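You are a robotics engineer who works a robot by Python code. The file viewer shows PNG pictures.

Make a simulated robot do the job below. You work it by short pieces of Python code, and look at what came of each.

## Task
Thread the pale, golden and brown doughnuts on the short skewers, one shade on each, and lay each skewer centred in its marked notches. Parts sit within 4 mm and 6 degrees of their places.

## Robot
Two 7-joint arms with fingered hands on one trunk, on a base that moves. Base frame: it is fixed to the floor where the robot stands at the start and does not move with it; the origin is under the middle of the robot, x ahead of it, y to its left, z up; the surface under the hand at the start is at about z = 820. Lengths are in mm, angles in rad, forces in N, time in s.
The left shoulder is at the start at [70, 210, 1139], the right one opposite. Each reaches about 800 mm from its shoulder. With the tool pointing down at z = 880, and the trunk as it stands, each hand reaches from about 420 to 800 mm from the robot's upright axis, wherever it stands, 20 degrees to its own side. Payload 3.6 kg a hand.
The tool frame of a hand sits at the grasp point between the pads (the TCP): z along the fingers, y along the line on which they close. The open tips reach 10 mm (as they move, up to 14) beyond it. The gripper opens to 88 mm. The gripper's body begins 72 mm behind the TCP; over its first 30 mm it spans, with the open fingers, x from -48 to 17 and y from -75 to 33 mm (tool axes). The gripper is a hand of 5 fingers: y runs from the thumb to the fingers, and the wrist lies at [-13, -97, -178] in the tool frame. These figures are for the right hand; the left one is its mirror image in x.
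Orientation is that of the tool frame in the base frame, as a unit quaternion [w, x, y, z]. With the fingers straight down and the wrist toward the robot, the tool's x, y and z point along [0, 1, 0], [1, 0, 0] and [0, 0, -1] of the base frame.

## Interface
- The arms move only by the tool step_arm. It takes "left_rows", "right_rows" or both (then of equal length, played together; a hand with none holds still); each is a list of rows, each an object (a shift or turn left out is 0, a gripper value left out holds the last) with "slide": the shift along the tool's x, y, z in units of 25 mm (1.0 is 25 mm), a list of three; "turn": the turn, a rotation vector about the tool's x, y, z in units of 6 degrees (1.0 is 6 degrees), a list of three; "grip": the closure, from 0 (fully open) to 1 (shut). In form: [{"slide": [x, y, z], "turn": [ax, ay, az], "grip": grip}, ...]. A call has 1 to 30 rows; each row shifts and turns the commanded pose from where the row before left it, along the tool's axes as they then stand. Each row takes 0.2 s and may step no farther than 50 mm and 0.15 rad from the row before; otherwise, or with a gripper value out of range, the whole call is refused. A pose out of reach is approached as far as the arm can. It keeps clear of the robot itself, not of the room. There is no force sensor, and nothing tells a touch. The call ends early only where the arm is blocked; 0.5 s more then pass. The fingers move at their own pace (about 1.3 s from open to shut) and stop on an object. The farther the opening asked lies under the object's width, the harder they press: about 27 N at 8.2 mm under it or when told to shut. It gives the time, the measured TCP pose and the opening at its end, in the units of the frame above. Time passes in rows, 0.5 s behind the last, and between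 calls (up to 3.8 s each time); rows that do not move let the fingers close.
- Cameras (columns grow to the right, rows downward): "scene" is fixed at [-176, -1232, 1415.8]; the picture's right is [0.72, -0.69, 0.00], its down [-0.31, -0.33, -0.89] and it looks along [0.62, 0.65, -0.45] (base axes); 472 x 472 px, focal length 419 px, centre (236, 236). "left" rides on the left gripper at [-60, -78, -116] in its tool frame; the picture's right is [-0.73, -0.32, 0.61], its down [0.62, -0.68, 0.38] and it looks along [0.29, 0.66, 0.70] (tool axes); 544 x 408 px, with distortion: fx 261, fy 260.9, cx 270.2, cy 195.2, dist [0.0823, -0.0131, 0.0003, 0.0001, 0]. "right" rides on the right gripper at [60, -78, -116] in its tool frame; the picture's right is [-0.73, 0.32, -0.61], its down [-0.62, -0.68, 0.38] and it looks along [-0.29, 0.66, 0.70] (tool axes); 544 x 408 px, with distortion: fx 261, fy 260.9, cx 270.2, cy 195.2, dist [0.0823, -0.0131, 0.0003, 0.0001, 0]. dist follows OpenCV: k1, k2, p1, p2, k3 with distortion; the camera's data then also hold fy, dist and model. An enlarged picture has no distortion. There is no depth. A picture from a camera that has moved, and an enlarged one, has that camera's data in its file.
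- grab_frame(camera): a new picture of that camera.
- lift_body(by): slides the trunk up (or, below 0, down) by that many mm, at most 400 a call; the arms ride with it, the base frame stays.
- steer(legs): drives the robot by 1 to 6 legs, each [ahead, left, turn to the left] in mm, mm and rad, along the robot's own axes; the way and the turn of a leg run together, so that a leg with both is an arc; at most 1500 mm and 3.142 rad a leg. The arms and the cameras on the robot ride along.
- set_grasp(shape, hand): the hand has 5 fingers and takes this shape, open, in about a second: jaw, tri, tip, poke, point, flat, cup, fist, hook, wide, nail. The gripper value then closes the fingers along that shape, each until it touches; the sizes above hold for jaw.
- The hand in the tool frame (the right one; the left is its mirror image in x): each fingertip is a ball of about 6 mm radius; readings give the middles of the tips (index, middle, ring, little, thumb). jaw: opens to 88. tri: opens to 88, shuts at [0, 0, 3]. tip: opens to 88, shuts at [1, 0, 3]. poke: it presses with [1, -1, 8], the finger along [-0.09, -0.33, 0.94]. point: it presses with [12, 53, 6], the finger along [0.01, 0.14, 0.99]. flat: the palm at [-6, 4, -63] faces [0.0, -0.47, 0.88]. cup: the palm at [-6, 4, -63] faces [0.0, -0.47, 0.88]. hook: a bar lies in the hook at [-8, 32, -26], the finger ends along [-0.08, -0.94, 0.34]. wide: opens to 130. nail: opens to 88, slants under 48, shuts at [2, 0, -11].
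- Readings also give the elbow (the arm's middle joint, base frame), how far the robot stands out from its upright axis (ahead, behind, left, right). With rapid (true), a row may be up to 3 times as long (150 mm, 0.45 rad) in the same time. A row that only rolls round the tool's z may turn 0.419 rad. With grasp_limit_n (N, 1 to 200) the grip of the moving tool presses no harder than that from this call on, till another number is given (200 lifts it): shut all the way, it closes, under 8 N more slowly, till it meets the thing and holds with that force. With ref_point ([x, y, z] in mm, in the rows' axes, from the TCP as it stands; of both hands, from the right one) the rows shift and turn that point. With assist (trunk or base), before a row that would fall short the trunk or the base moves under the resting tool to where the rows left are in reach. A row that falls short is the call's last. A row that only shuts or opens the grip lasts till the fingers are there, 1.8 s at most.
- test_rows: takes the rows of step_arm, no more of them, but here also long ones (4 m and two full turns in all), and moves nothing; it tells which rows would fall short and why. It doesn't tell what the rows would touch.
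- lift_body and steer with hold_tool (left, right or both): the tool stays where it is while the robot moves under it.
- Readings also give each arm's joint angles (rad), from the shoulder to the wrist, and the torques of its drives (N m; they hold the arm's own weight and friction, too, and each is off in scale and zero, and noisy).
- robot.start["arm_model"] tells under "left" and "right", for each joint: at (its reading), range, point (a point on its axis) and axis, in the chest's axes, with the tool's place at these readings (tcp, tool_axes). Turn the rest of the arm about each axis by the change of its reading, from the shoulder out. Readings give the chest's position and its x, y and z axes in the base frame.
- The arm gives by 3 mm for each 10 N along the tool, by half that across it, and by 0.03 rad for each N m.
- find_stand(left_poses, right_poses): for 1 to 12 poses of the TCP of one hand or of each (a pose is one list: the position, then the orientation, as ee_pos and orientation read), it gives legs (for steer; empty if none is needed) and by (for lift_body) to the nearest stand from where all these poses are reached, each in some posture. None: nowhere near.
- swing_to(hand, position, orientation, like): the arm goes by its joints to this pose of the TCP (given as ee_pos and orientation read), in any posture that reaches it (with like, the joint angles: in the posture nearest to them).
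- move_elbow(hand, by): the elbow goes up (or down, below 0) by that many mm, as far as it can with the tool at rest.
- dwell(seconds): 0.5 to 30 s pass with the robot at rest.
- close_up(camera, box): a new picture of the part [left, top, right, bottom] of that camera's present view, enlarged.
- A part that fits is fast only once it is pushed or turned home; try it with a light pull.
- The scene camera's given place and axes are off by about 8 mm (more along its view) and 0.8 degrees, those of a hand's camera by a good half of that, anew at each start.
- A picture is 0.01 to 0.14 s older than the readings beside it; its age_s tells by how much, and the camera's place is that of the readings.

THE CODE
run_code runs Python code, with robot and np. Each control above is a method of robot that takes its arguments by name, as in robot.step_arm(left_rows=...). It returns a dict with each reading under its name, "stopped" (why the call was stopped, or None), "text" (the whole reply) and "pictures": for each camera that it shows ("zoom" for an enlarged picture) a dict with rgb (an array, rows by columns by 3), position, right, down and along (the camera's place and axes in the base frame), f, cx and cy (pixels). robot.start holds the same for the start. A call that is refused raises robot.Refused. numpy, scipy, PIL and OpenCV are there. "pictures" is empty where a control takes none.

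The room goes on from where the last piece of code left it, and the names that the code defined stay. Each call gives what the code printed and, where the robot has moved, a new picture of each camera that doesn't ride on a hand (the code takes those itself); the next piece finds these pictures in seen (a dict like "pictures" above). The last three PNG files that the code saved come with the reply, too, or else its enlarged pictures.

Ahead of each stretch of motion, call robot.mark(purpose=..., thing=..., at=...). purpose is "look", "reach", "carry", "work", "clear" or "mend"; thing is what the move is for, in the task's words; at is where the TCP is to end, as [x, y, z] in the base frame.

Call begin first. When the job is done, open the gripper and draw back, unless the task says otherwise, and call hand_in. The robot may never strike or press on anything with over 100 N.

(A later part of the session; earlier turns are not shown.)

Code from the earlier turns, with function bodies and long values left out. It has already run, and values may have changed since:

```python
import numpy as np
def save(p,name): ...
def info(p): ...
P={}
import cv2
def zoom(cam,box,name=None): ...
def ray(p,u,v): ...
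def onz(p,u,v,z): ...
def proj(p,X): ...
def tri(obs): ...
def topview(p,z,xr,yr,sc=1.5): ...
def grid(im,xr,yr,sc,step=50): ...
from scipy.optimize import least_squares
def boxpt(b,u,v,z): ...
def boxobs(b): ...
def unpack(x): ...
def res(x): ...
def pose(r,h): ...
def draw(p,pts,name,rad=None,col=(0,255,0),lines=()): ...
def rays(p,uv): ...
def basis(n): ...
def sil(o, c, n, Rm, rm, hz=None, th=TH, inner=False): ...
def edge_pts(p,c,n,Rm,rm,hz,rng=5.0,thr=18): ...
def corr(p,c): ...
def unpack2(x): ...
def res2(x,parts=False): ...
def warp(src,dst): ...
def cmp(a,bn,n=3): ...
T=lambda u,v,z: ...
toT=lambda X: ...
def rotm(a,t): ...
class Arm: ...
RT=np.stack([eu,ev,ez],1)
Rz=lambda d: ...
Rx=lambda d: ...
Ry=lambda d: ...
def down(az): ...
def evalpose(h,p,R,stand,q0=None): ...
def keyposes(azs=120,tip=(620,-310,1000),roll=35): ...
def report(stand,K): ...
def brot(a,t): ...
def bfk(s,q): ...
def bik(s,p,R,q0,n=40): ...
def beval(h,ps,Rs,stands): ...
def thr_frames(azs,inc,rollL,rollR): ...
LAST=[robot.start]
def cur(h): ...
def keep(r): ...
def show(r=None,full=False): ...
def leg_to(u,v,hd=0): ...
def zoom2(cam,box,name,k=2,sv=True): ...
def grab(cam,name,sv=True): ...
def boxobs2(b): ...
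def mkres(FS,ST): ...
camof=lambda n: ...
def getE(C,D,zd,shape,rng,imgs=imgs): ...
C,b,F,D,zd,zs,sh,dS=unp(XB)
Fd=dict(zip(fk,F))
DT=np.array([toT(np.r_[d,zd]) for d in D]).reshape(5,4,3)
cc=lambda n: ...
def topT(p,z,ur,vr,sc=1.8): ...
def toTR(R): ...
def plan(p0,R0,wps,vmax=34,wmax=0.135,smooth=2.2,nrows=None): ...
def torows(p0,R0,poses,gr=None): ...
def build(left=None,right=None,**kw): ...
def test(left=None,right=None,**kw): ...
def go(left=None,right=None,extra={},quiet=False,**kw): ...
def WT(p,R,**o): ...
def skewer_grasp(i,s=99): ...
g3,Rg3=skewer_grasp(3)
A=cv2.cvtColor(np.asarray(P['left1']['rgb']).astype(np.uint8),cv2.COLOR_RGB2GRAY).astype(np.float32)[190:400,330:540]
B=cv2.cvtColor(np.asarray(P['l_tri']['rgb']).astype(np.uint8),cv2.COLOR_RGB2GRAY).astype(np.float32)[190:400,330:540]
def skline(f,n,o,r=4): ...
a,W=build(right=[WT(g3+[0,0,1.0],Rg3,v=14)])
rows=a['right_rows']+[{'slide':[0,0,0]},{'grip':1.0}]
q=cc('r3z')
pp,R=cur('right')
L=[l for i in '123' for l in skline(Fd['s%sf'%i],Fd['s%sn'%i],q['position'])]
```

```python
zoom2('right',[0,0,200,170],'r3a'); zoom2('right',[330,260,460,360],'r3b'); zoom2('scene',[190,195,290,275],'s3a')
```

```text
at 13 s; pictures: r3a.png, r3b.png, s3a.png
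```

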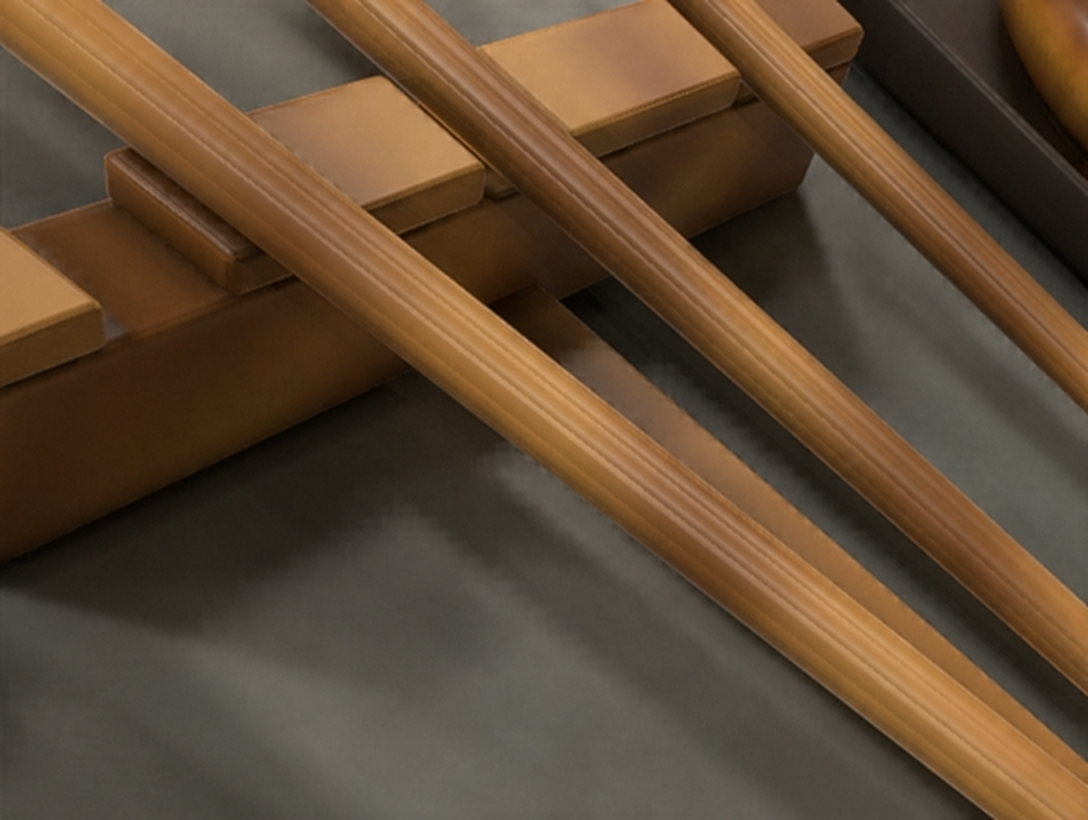

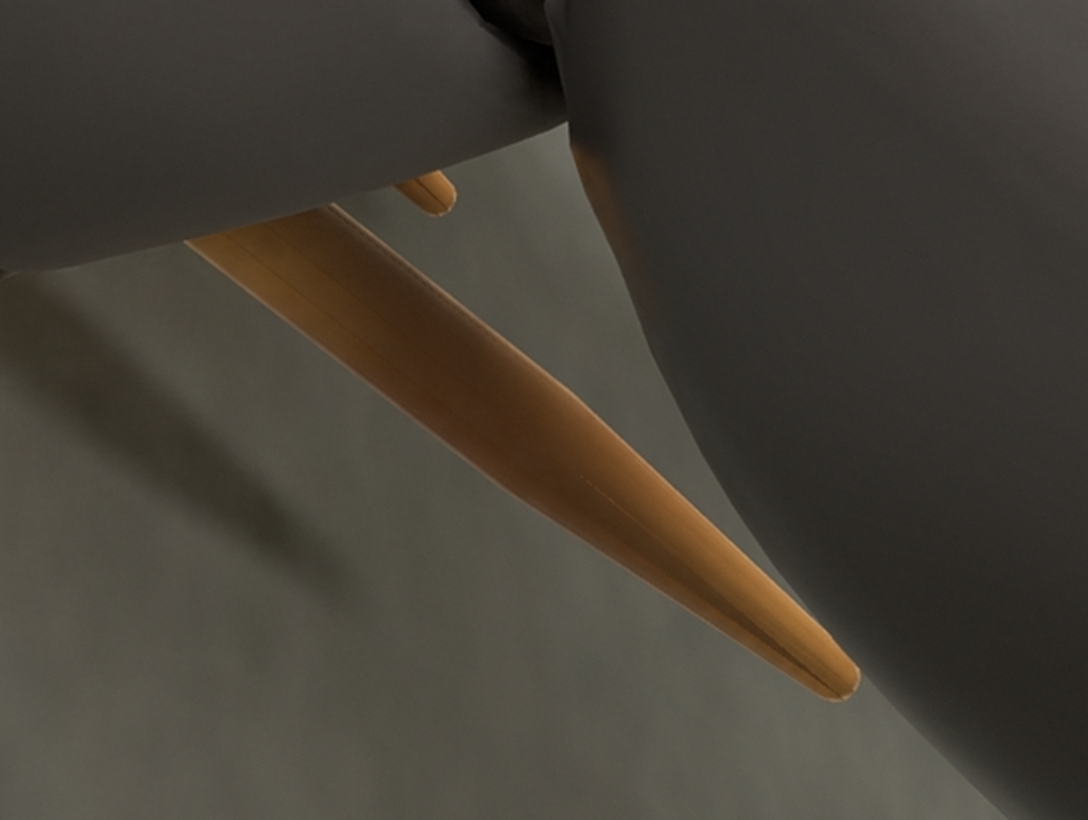

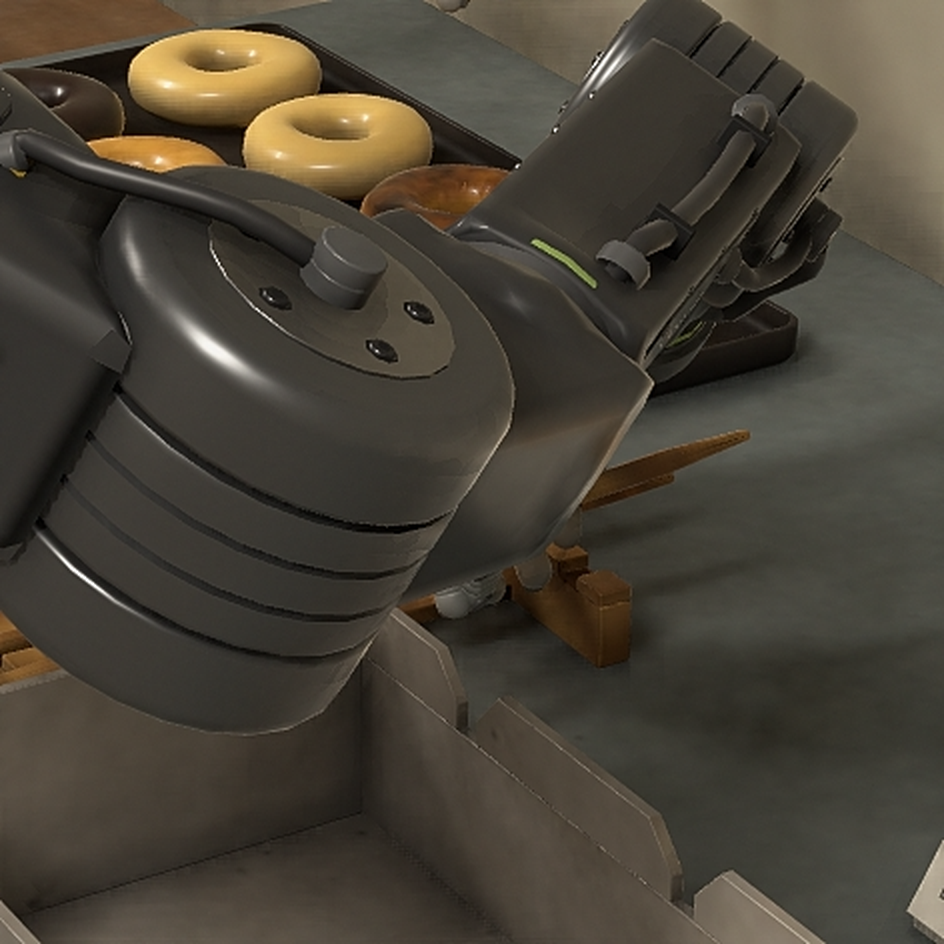

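```python
def fit_rod(edges,tips,x0,r=4.0,L=298):
    # x: tail position(3), az, el (deg, table frame); edges: (pic,u,v); tips: (pic,u,v,s)
    def geo(x):
        d=RT@np.array([np.cos(np.radians(x[4]))*np.cos(np.radians(x[3])),np.cos(np.radians(x[4]))*np.sin(np.radians(x[3])),np.sin(np.radians(x[4]))]); return RT@x[:3],d
    def rs(x):
        f,d=geo(x); o=[]
        for q,u,v in edges:
            c,w=ray(q,u,v); n=np.cross(d,w); n/=np.linalg.norm(n); o.append((abs((c-f)@n)-r)/0.15)
        for q,u,v,s in tips:
            c,w=ray(q,u,v); X=f+s*d; o+=list(np.cross(X-c,w)/0.7)
        return np.array(o)
    s=least_squares(rs,x0); return s.x,geo(s.x),s.fun
qa,qb,qs,qz=cc('r3a'),cc('r3b'),cc('s3a'),cc('r3z')
X,e=tri([(qb,843,685),(qs,748,435)]); print(toT(X),e)
ed=[(qa,0,46),(qa,100,0),(qa,300,280),(qa,372,213),(qa,992,819),(qa,1087,790),(qb,186,241),(qb,333,204),(qb,510,491),(qb,565,388)]
xs,(f,d),fun=fit_rod(ed,[(qb,843,685,0),(qs,748,435,0)],np.r_[toT(X),178,-4]); print(xs,fun)
pp,R=cur('right')
for s_ in (0,63,76,99,104,238,298): print(s_,toT(f+s_*d),R.T@(f+s_*d-pp))
draw(qz,[],'a',lines=skline(f,f+298*d,qz['position']))
draw(qa,[],'b',lines=skline(f,f+298*d,qz['position']))
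```

```text
[ 788.6  -330.24  878.72] [0.2581438936063654, 0.2581438936066378]
[ 789.84 -329.1   877.97  175.75   -5.59] [-0.47  0.05  0.03  1.53  0.99 -2.46 -0.66 -0.26 -1.21 -0.09 -0.27 -0.43 -0.72 -0.11  0.44  0.43]
0 [ 789.84 -329.1   877.97] [-103.17   -3.04  -32.02]
63 [ 727.32 -324.45  871.83] [-40.55   0.15 -25.79]
76 [ 714.41 -323.49  870.57] [-27.63   0.8  -24.51]
99 [ 691.59 -321.79  868.32] [ -4.78   1.97 -22.24]
104 [ 686.63 -321.42  867.84] [  0.19   2.22 -21.75]
238 [ 553.63 -311.53  854.77] [133.37   8.99  -8.51]
298 [ 494.08 -307.1   848.92] [192.99  12.02  -2.58]
at 13 s; pictures: a.png, b.png
```

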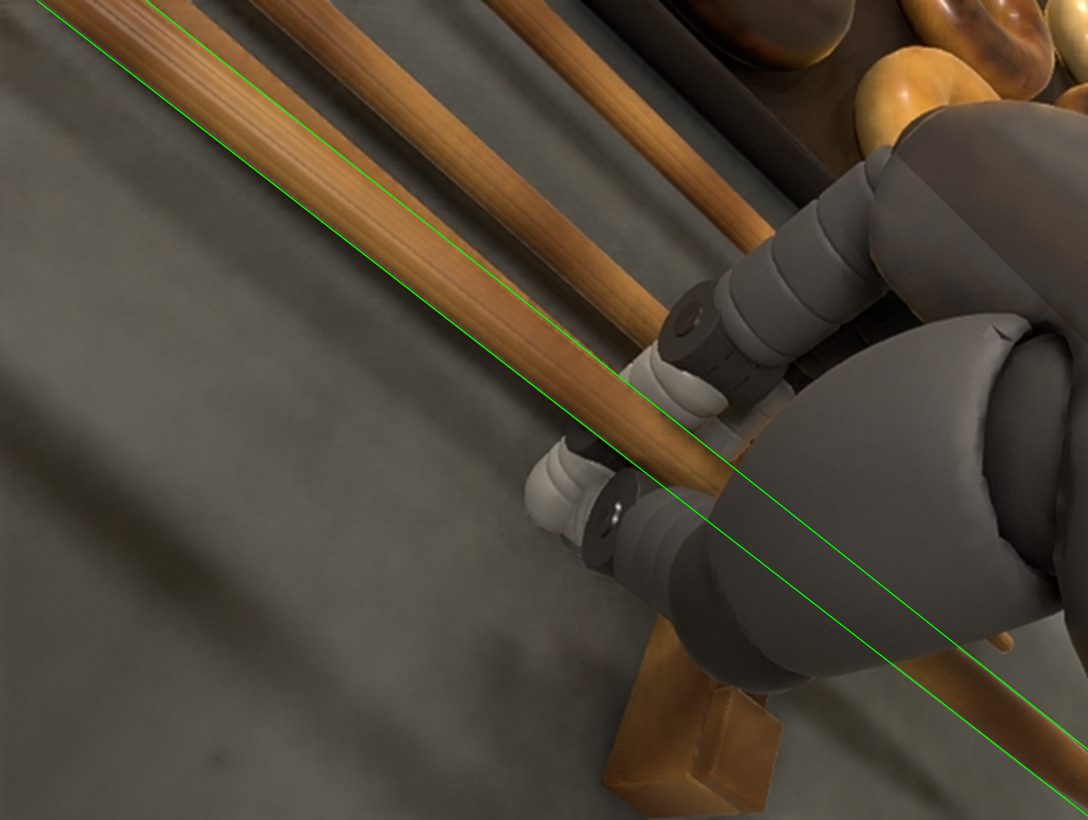

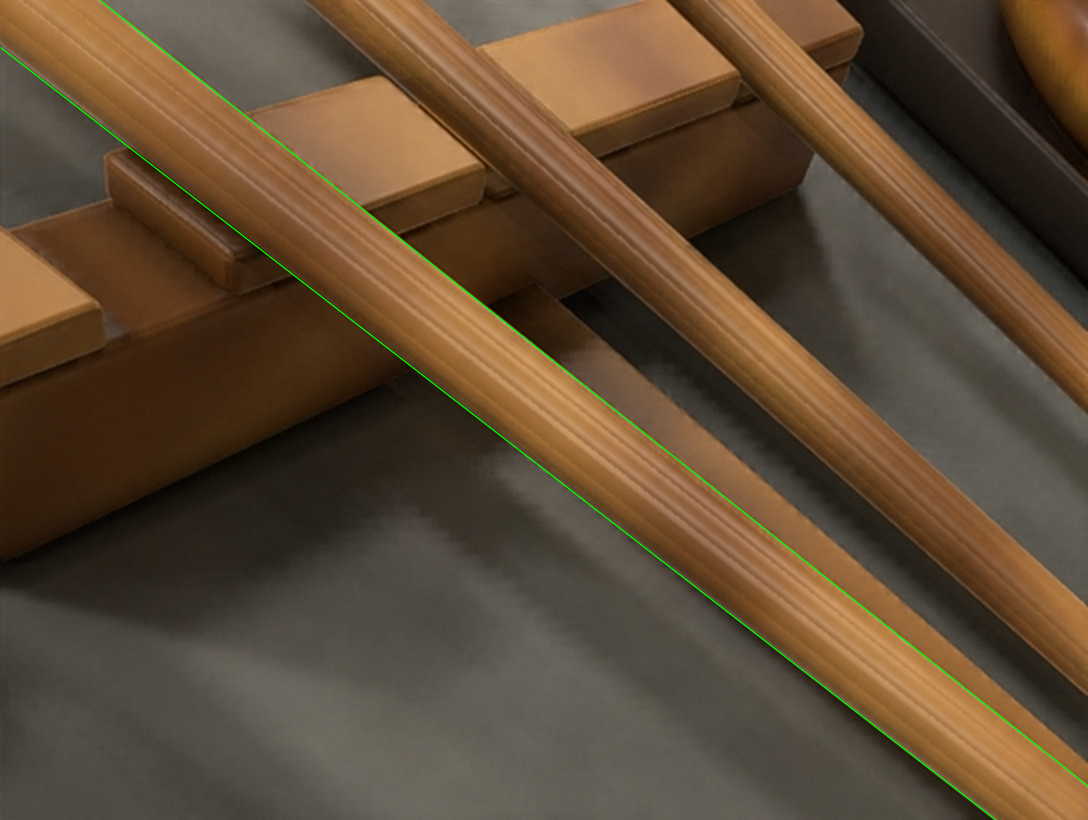

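```python
zoom2('right',[235,160,365,275],'r3c'); q=cc('r3c'); pp,R=cur('right')
def ontool(q,u,v,ax,val,pr=None):
    pp,R=pr or cur('right'); o,d=ray(q,u,v); o=R.T@(o-pp); d=R.T@d; return o+d*(val-o[ax])/d[ax]
ln=[]
for z in range(-60,21,10): ln.append([pp+R@np.array([5,y,z]) for y in np.linspace(-40,50,10)])
for y in range(-40,51,10): ln.append([pp+R@np.array([5,y,z]) for z in np.linspace(-60,20,10)])
draw(q,[pp+R@np.array([5,0,0])],'a',lines=ln)
# radius check on the neighbour skewer
for u,v in [(309,0),(418,0),(1087,695),(1087,600),(668,0),(1087,410),(1087,335)]:
    c,w=ray(qa,u,v); out=[]
    for i in '12':
        f2,n2=Fd['s%sf'%i],Fd['s%sn'%i]; n=np.cross(n2-f2,w); n/=np.linalg.norm(n); out.append(round((c-f2)@n,2))
    print(u,v,out)
```

```text
309 0 [np.float64(31.65), np.float64(2.96)]
418 0 [np.float64(23.23), np.float64(-4.22)]
1087 695 [np.float64(33.12), np.float64(4.32)]
1087 600 [np.float64(23.13), np.float64(-4.21)]
668 0 [np.float64(3.04), np.float64(-21.23)]
1087 410 [np.float64(3.99), np.float64(-20.38)]
1087 335 [np.float64(-3.18), np.float64(-26.37)]
at 13 s; pictures: r3c.png, a.png
```

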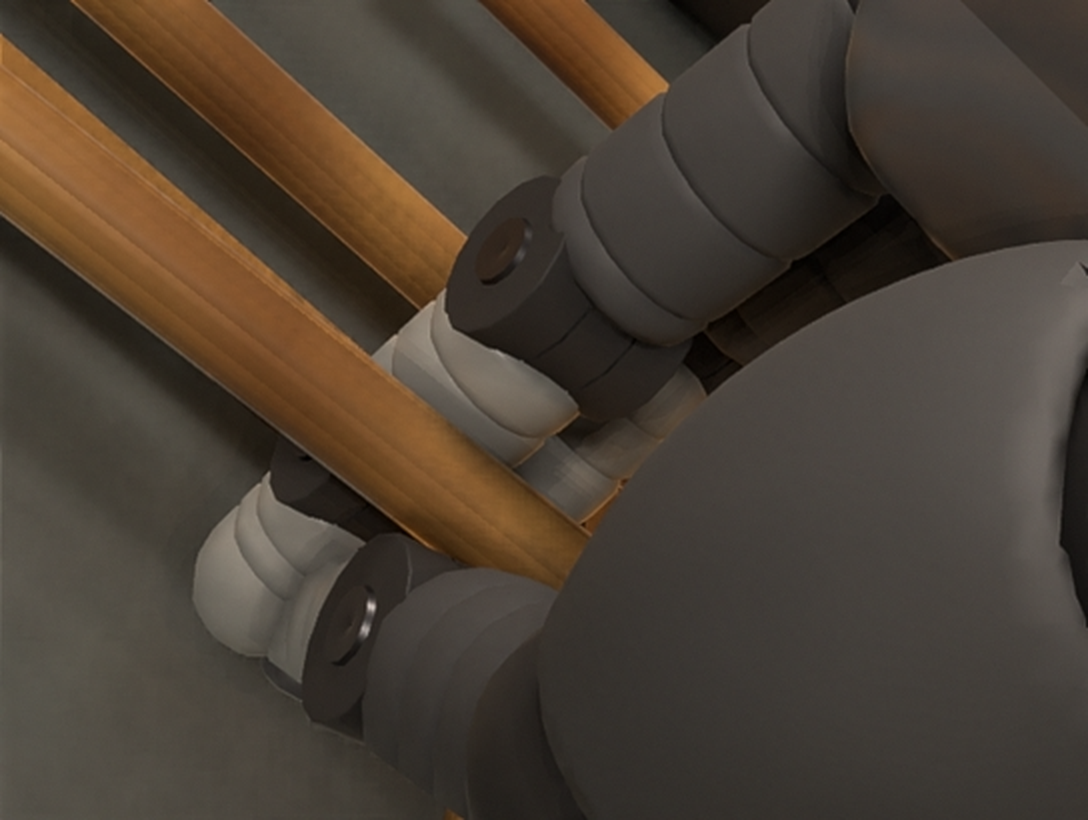

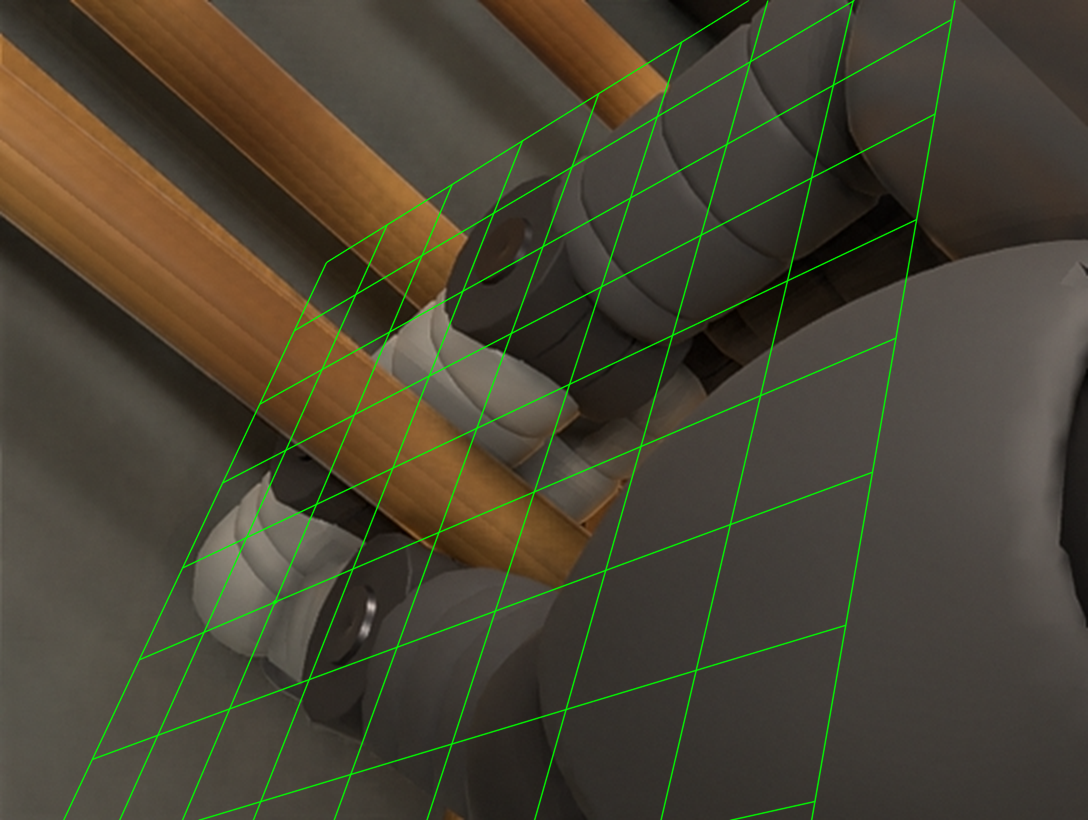

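```python
robot.mark(purpose='mend',thing='skewer',at=T(687,-322.3,846.5).tolist())
rows=[{'slide':[0,1.4/25,0],'grip':0.96},{'slide':[0,0,0]},{'slide':[0,0,0],'grip':0.92},{'slide':[0,0,0],'grip':0.88},{'slide':[0,0,0],'grip':0.84},{'slide':[0,0,0],'grip':0.68}]
r=keep(robot.step_arm(right_rows=rows)); show(full=True)
grab('right','r4'); zoom2('right',[0,0,340,300],'r4z',sv=False); q=cc('r4z'); pp,R=cur('right')
L=[l for i in '123' for l in skline(Fd['s%sf'%i],Fd['s%sn'%i],q['position'])]
draw(q,[pp+R@np.array(t) for t in LAST[0]['right_fingertips']],'r4z',6,lines=L)
```

```text
t 15.2 stopped None base [150.1, -225.4, -0.204] chest [150.8, -224.3, 1206.7]
  left T [859.26  51.94 908.5 ] open 86.2 elbowT [ 519.  188. 1166.] q [1.422, 0.646, -1.728, 0.969, 2.007, -0.738, -0.663]
    tips [[-7.2, 49.0, 2.3], [6.9, 50.5, 2.1], [21.9, -4.9, -46.6], [31.0, -6.6, -51.9], [0.5, -49.7, 1.1]] tq [15.86, 0.64, 5.59, -0.69, 0.23, 0.38, -0.04]
  right T [ 686.62 -324.17  847.1 ] open 27.4 elbowT [ 459. -586. 1057.] q [0.859, 0.756, -1.101, 1.55, 1.6, -1.105, -0.99]
    tips [[4.6, 19.9, 3.6], [-9.0, 20.1, 2.2], [-22.6, 20.5, -0.5], [-36.2, 21.7, -9.8], [0.1, -20.4, 2.6]] tq [11.73, 3.11, 5.8, 2.66, 0.41, 0.27, 0.03]
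at 15 s; pictures: scene, r4.png, r4z.png
```

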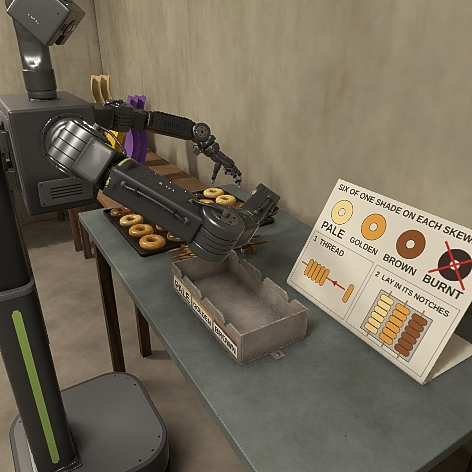

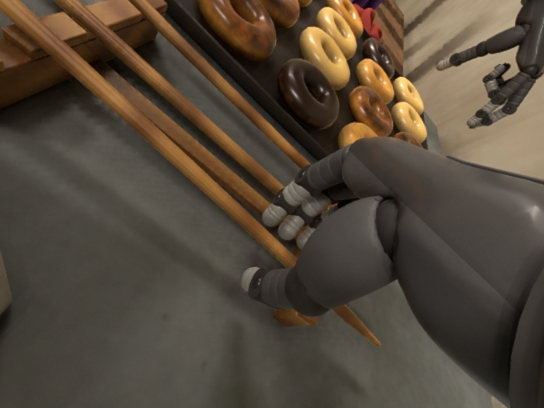

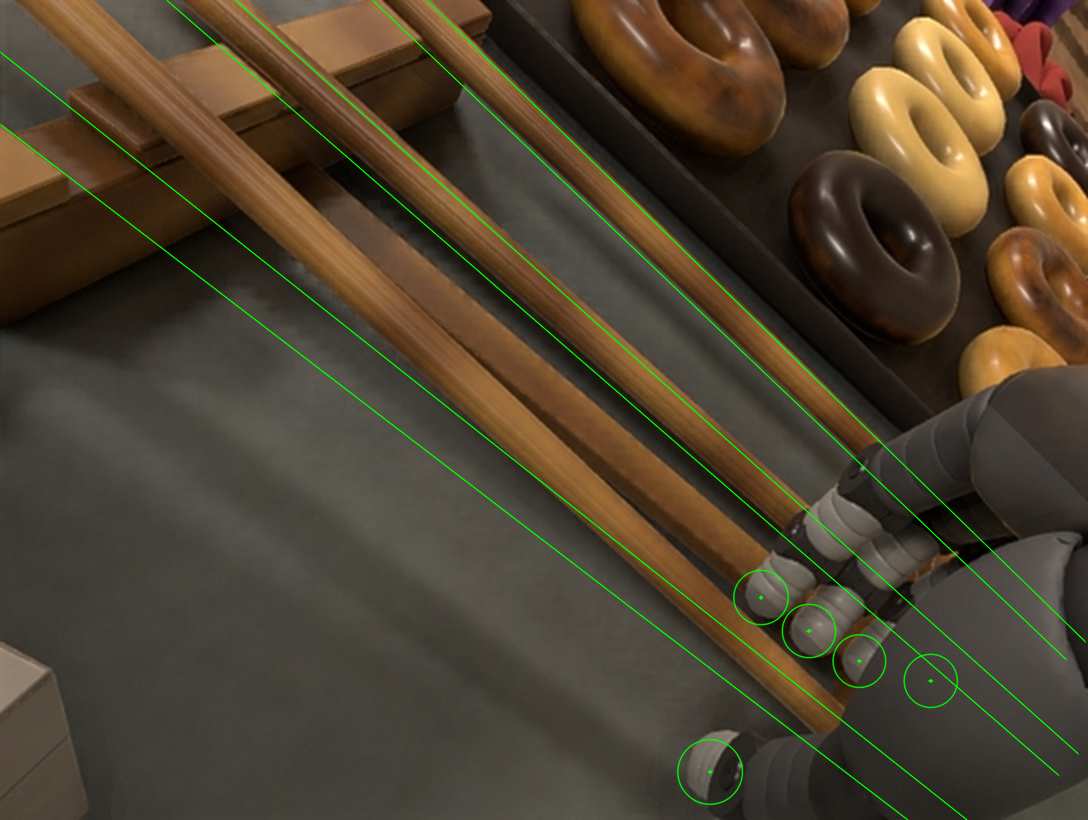

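```python
g1,Rg1=skewer_grasp(1,37); print(g1)
robot.mark(purpose='reach',thing='skewer',at=T(*g1).tolist())
p0=toT(cur('right')[0])
go(right=[WT(p0+[0,0,40],Rg1,v=20),WT(g1+[0,-2,55],Rg1,v=28)])
r=keep(robot.set_grasp(shape='hook',hand='right')); show(full=True)
grab('right','r5'); zoom2('right',[150,60,440,330],'r5z',sv=False); q=cc('r5z'); pp,R=cur('right')
L=[l for i in '123' for l in skline(Fd['s%sf'%i],Fd['s%sn'%i],q['position'])]
draw(q,[pp+R@np.array(t) for t in LAST[0]['right_fingertips']],'r5z',6,lines=L)
grab('left','l5');
```

```text
[ 751.05 -246.34  847.53]
right rows 8 err mm(T) [ 2.26  2.27 -0.53] deg [-0.02  0.23  0.17] open 27.9 elbow [ 522. -512. 1079.] q [1.066, 0.48, -1.122, 1.288, 1.592, -1.203, -0.92]
t 18.9 stopped None base [150.1, -225.4, -0.204] chest [151.4, -224.7, 1205.7]
  left T [859.31  52.16 908.5 ] open 86.2 elbowT [ 518.  187. 1161.] q [1.426, 0.648, -1.73, 0.972, 2.005, -0.738, -0.66]
    tips [[-7.2, 49.0, 2.3], [6.9, 50.5, 2.1], [21.9, -4.9, -46.6], [31.0, -6.6, -51.9], [0.5, -49.7, 1.1]] tq [16.04, 0.59, 5.6, -0.68, 0.23, 0.38, -0.03]
  right T [ 753.31 -246.07  902.1 ] open 40.1 elbowT [ 521. -515. 1081.] q [1.065, 0.482, -1.122, 1.292, 1.592, -1.199, -0.918]
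    tips [[7.1, 29.3, -12.5], [-9.4, 33.0, -6.5], [-24.3, 27.0, -12.6], [-40.3, 21.0, -23.5], [39.4, 41.0, -36.0]] tq [14.69, 0.63, 5.83, 2.43, 0.37, 0.26, 0.04]
at 19 s; pictures: scene, r5.png, r5z.png, l5.png
```

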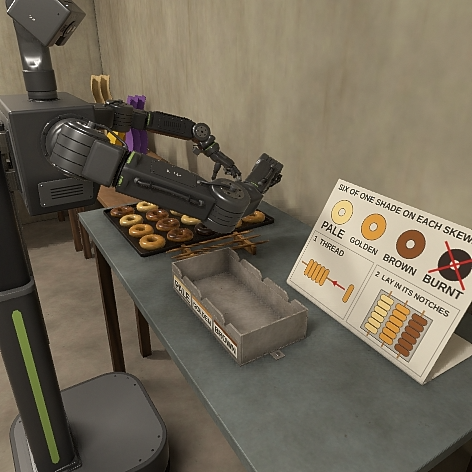

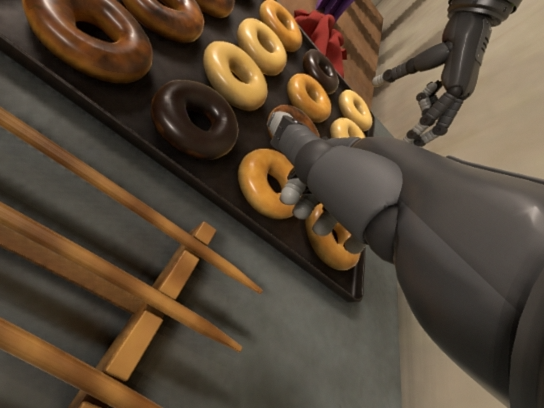

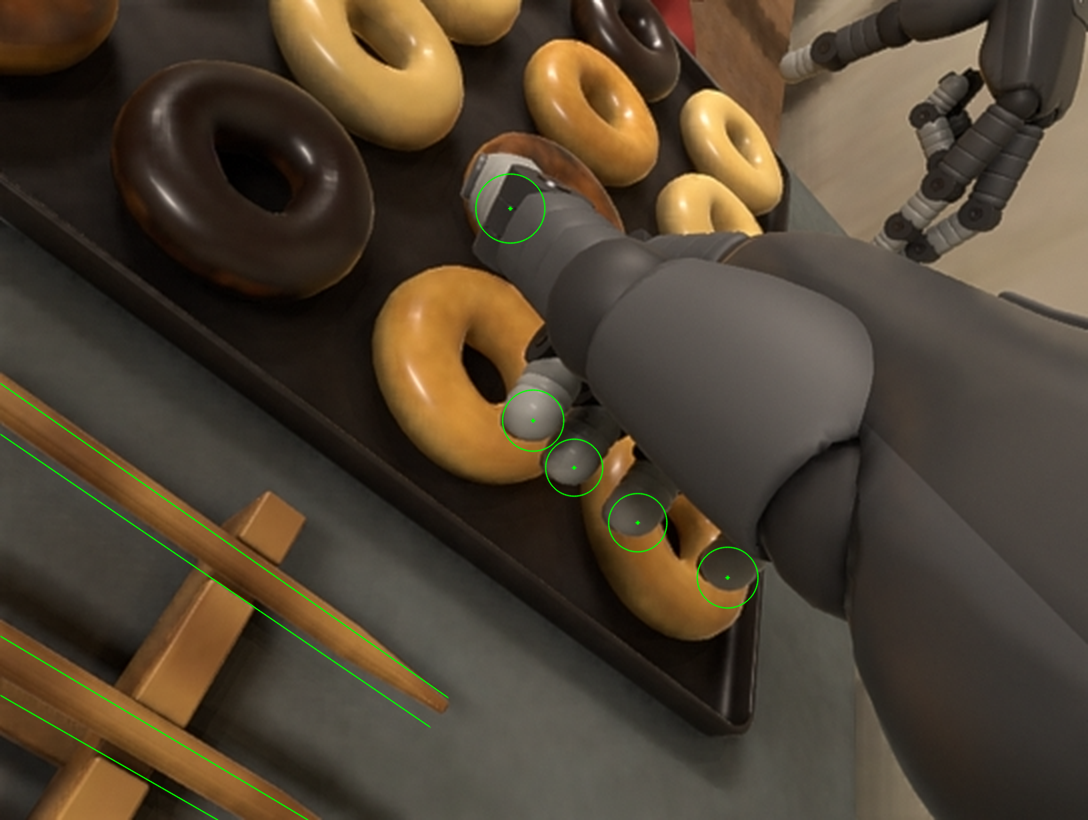

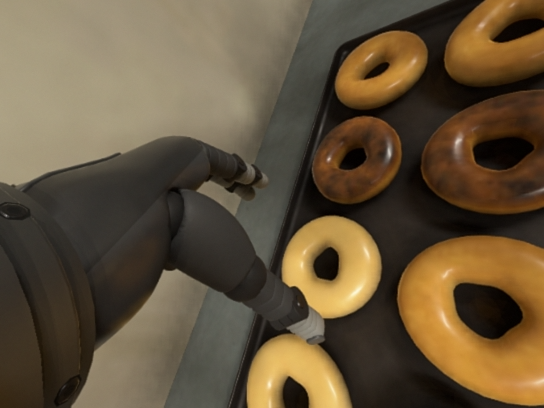

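```python
robot.mark(purpose='look',thing='hook grasp for the skewer',at=cur('right')[0].tolist())
for g in (0.5,1.0):
    r=keep(robot.step_arm(right_rows=[{'grip':g}])); print(g,r['right_opening'],r['right_fingertips'])
    zoom2('right',[220,80,420,290],'r6z%d'%(g*10),sv=False); q=cc('r6z%d'%(g*10)); pp,R=cur('right')
    draw(q,[pp+R@np.array(t) for t in LAST[0]['right_fingertips']],'r6z%d'%(g*10),6)
```

```text
0.5 20.3 [[6.1, 9.9, -27.2], [-8.5, 11.1, -23.8], [-22.8, 7.9, -27.3], [-36.7, 4.3, -38.2], [41.6, 41.3, -34.7]]
1.0 1.3 [[6.1, 1.3, -46.2], [-8.0, 2.2, -44.3], [-22.9, 0.1, -46.0], [-37.5, -2.3, -52.7], [34.3, 42.9, -36.1]]
at 22 s; pictures: scene, r6z5.png, r6z10.png
```

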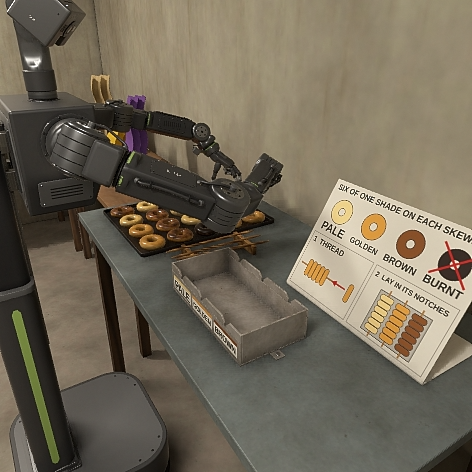

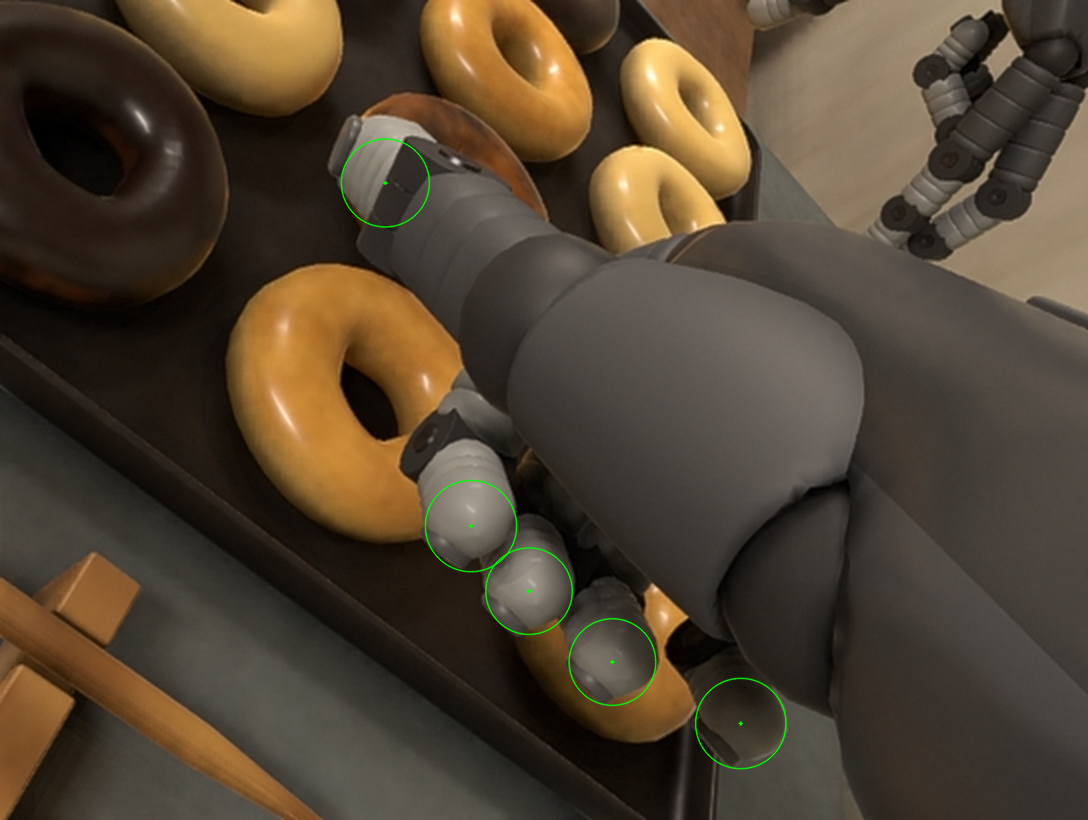

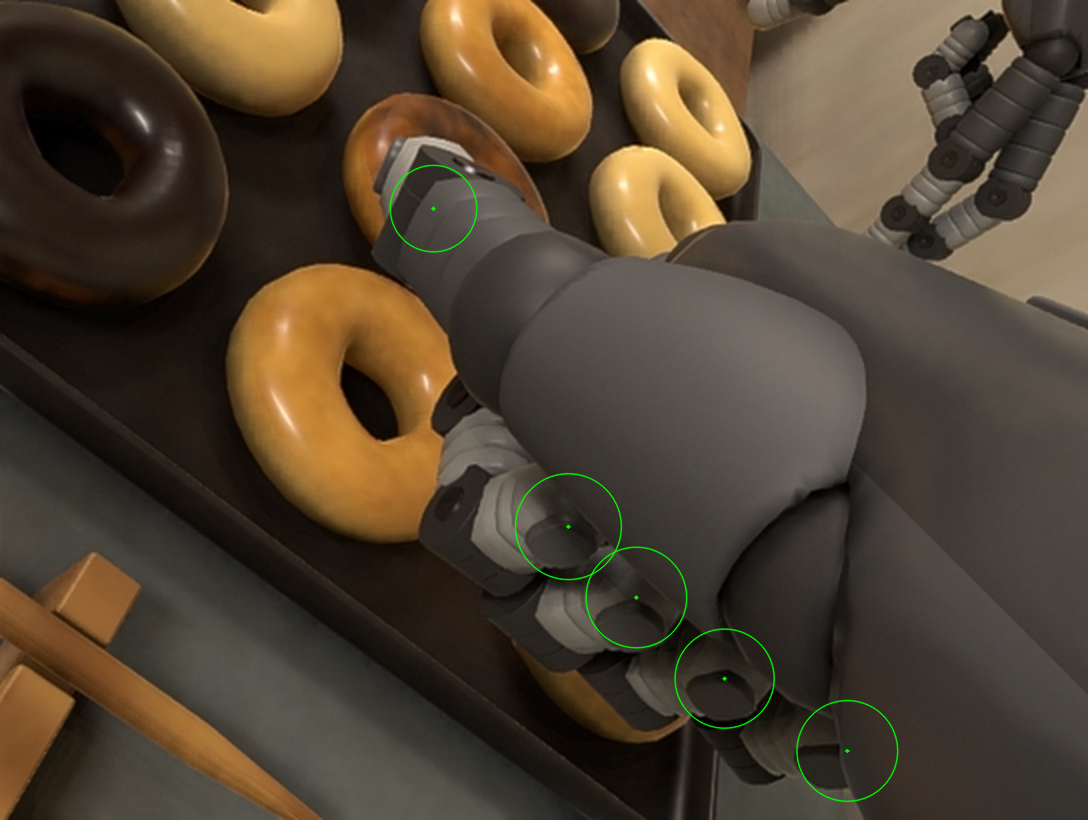

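```python
q=cc('r6z10')
print('shut DIP',ontool(q,449,512,0,12.5),'PIP',ontool(q,457,400,0,12.5))
print('tip',ontool(q,566,520,0,6.1))
q=cc('r6z5'); print('half DIP',ontool(q,427,440,0,12.5))
q=cc('r5z'); print('open DIP',ontool(q,540,343,0,13.5))
q=cc('r3c'); print('jaw: DIP',ontool(q,305,457,0,11),'PIP',ontool(q,502,250,0,11.5),'thumb IP',ontool(q,352,624,0,8))
q=cc('r6z10')
for xx_ in (25,30,35,40): print(xx_,'thumb MCP',ontool(q,535,315,0,xx_),'IP',ontool(q,425,205,0,xx_))
zoom2('scene',[195,130,295,230],'s6'); zoom2('right',[360,0,480,150],'r6l');
```

```text
shut DIP [ 12.5    5.14 -31.35] PIP [ 12.5   31.87 -22.8 ]
tip [  6.1    2.54 -45.6 ]
half DIP [ 12.5   25.52 -18.77]
open DIP [ 13.5   44.94 -15.16]
jaw: DIP [ 11.    33.82 187.95] PIP [ 11.5   65.24 148.13] thumb IP [  8.   -10.42 154.35]
25 thumb MCP [ 25.    13.42 -55.1 ] IP [25.   87.   -6.04]
30 thumb MCP [ 30.     1.66 -62.99] IP [ 30.    65.72 -20.28]
35 thumb MCP [ 35.   -10.09 -70.88] IP [ 35.    44.45 -34.52]
40 thumb MCP [ 40.   -21.85 -78.77] IP [ 40.    23.17 -48.75]
at 22 s; pictures: s6.png, r6l.png
```

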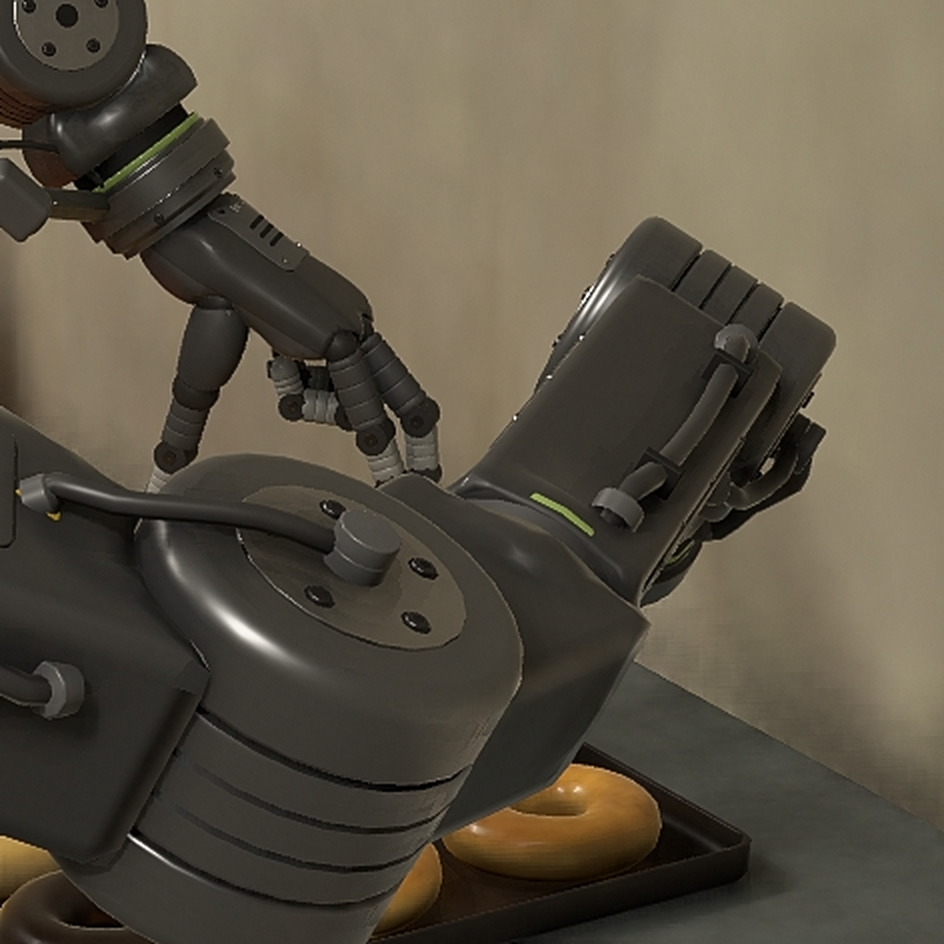

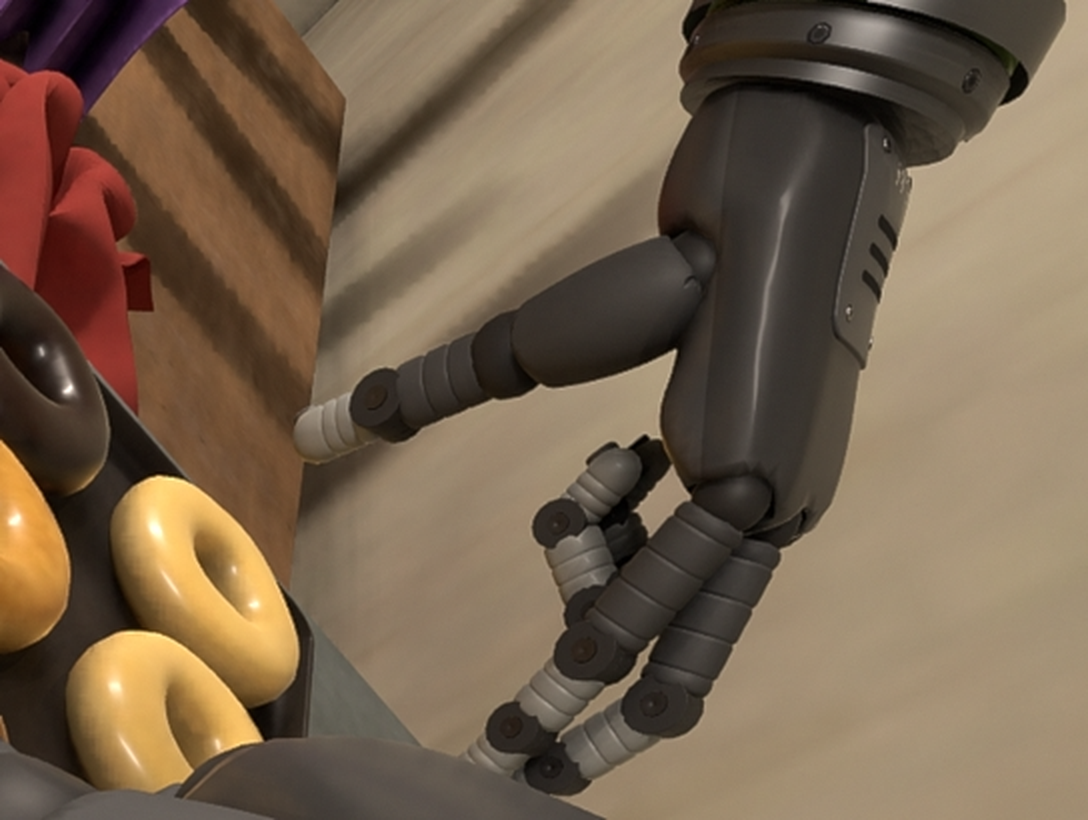

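```python
q=cc('r6l'); prl=cur('left')
for nm,u,v,xv in [('idx MCP',735,500,-9),('idx PIP',585,650,-14),('idx DIP',512,727,-13.5),('mid PIP',655,703,0),('mid DIP',550,768,0.5),('ring DIP',558,523,15),('ring PIP',590,610,15),('ring tip',617,470,22),('thumb tip',318,432,0),('thumb IP',374,398,-7),('thumb MCP',510,352,-4),('thumb CMC',690,258,-6),('palm a',661,420,5),('palm b',668,460,5),('palm c',690,490,0),('palm d',678,350,5),('palm e',658,200,5)]:
    print(nm,ontool(q,u,v,0,xv,prl))
pp,R=prl; print(R.T@(q['position']-pp))
ln=[]
for z in range(-100,21,10): ln.append([pp+R@np.array([5,y,z]) for y in np.linspace(-50,50,10)])
for y in range(-50,51,10): ln.append([pp+R@np.array([5,y,z]) for z in np.linspace(-100,20,10)])
draw(q,[pp+R@np.array([5,0,0])]+[pp+R@np.array(t) for t in LAST[0]['left_fingertips']],'a',6,lines=ln)
```

```text
idx MCP [ -9.    25.32 -67.34]
idx PIP [-14.    38.55 -31.54]
idx DIP [-13.5   45.64 -11.36]
mid PIP [  0.    53.77 -35.73]
mid DIP [  0.5   55.54 -10.87]
ring DIP [ 15.     0.38 -33.09]
ring PIP [ 15.    23.2  -30.34]
ring tip [ 22.    -5.12 -47.39]
thumb tip [  0.   -50.74   0.63]
thumb IP [ -7.   -45.42 -16.01]
thumb MCP [ -4.   -34.95 -44.5 ]
thumb CMC [ -6.   -26.74 -80.99]
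palm a [  5.    -3.6  -61.53]
palm b [  5.     5.24 -59.04]
palm c [  0.    15.46 -60.43]
palm d [  5.   -15.14 -70.36]
palm e [  5.   -47.17 -80.57]
[-389.    134.36 -109.24]
at 22 s; pictures: a.png
```

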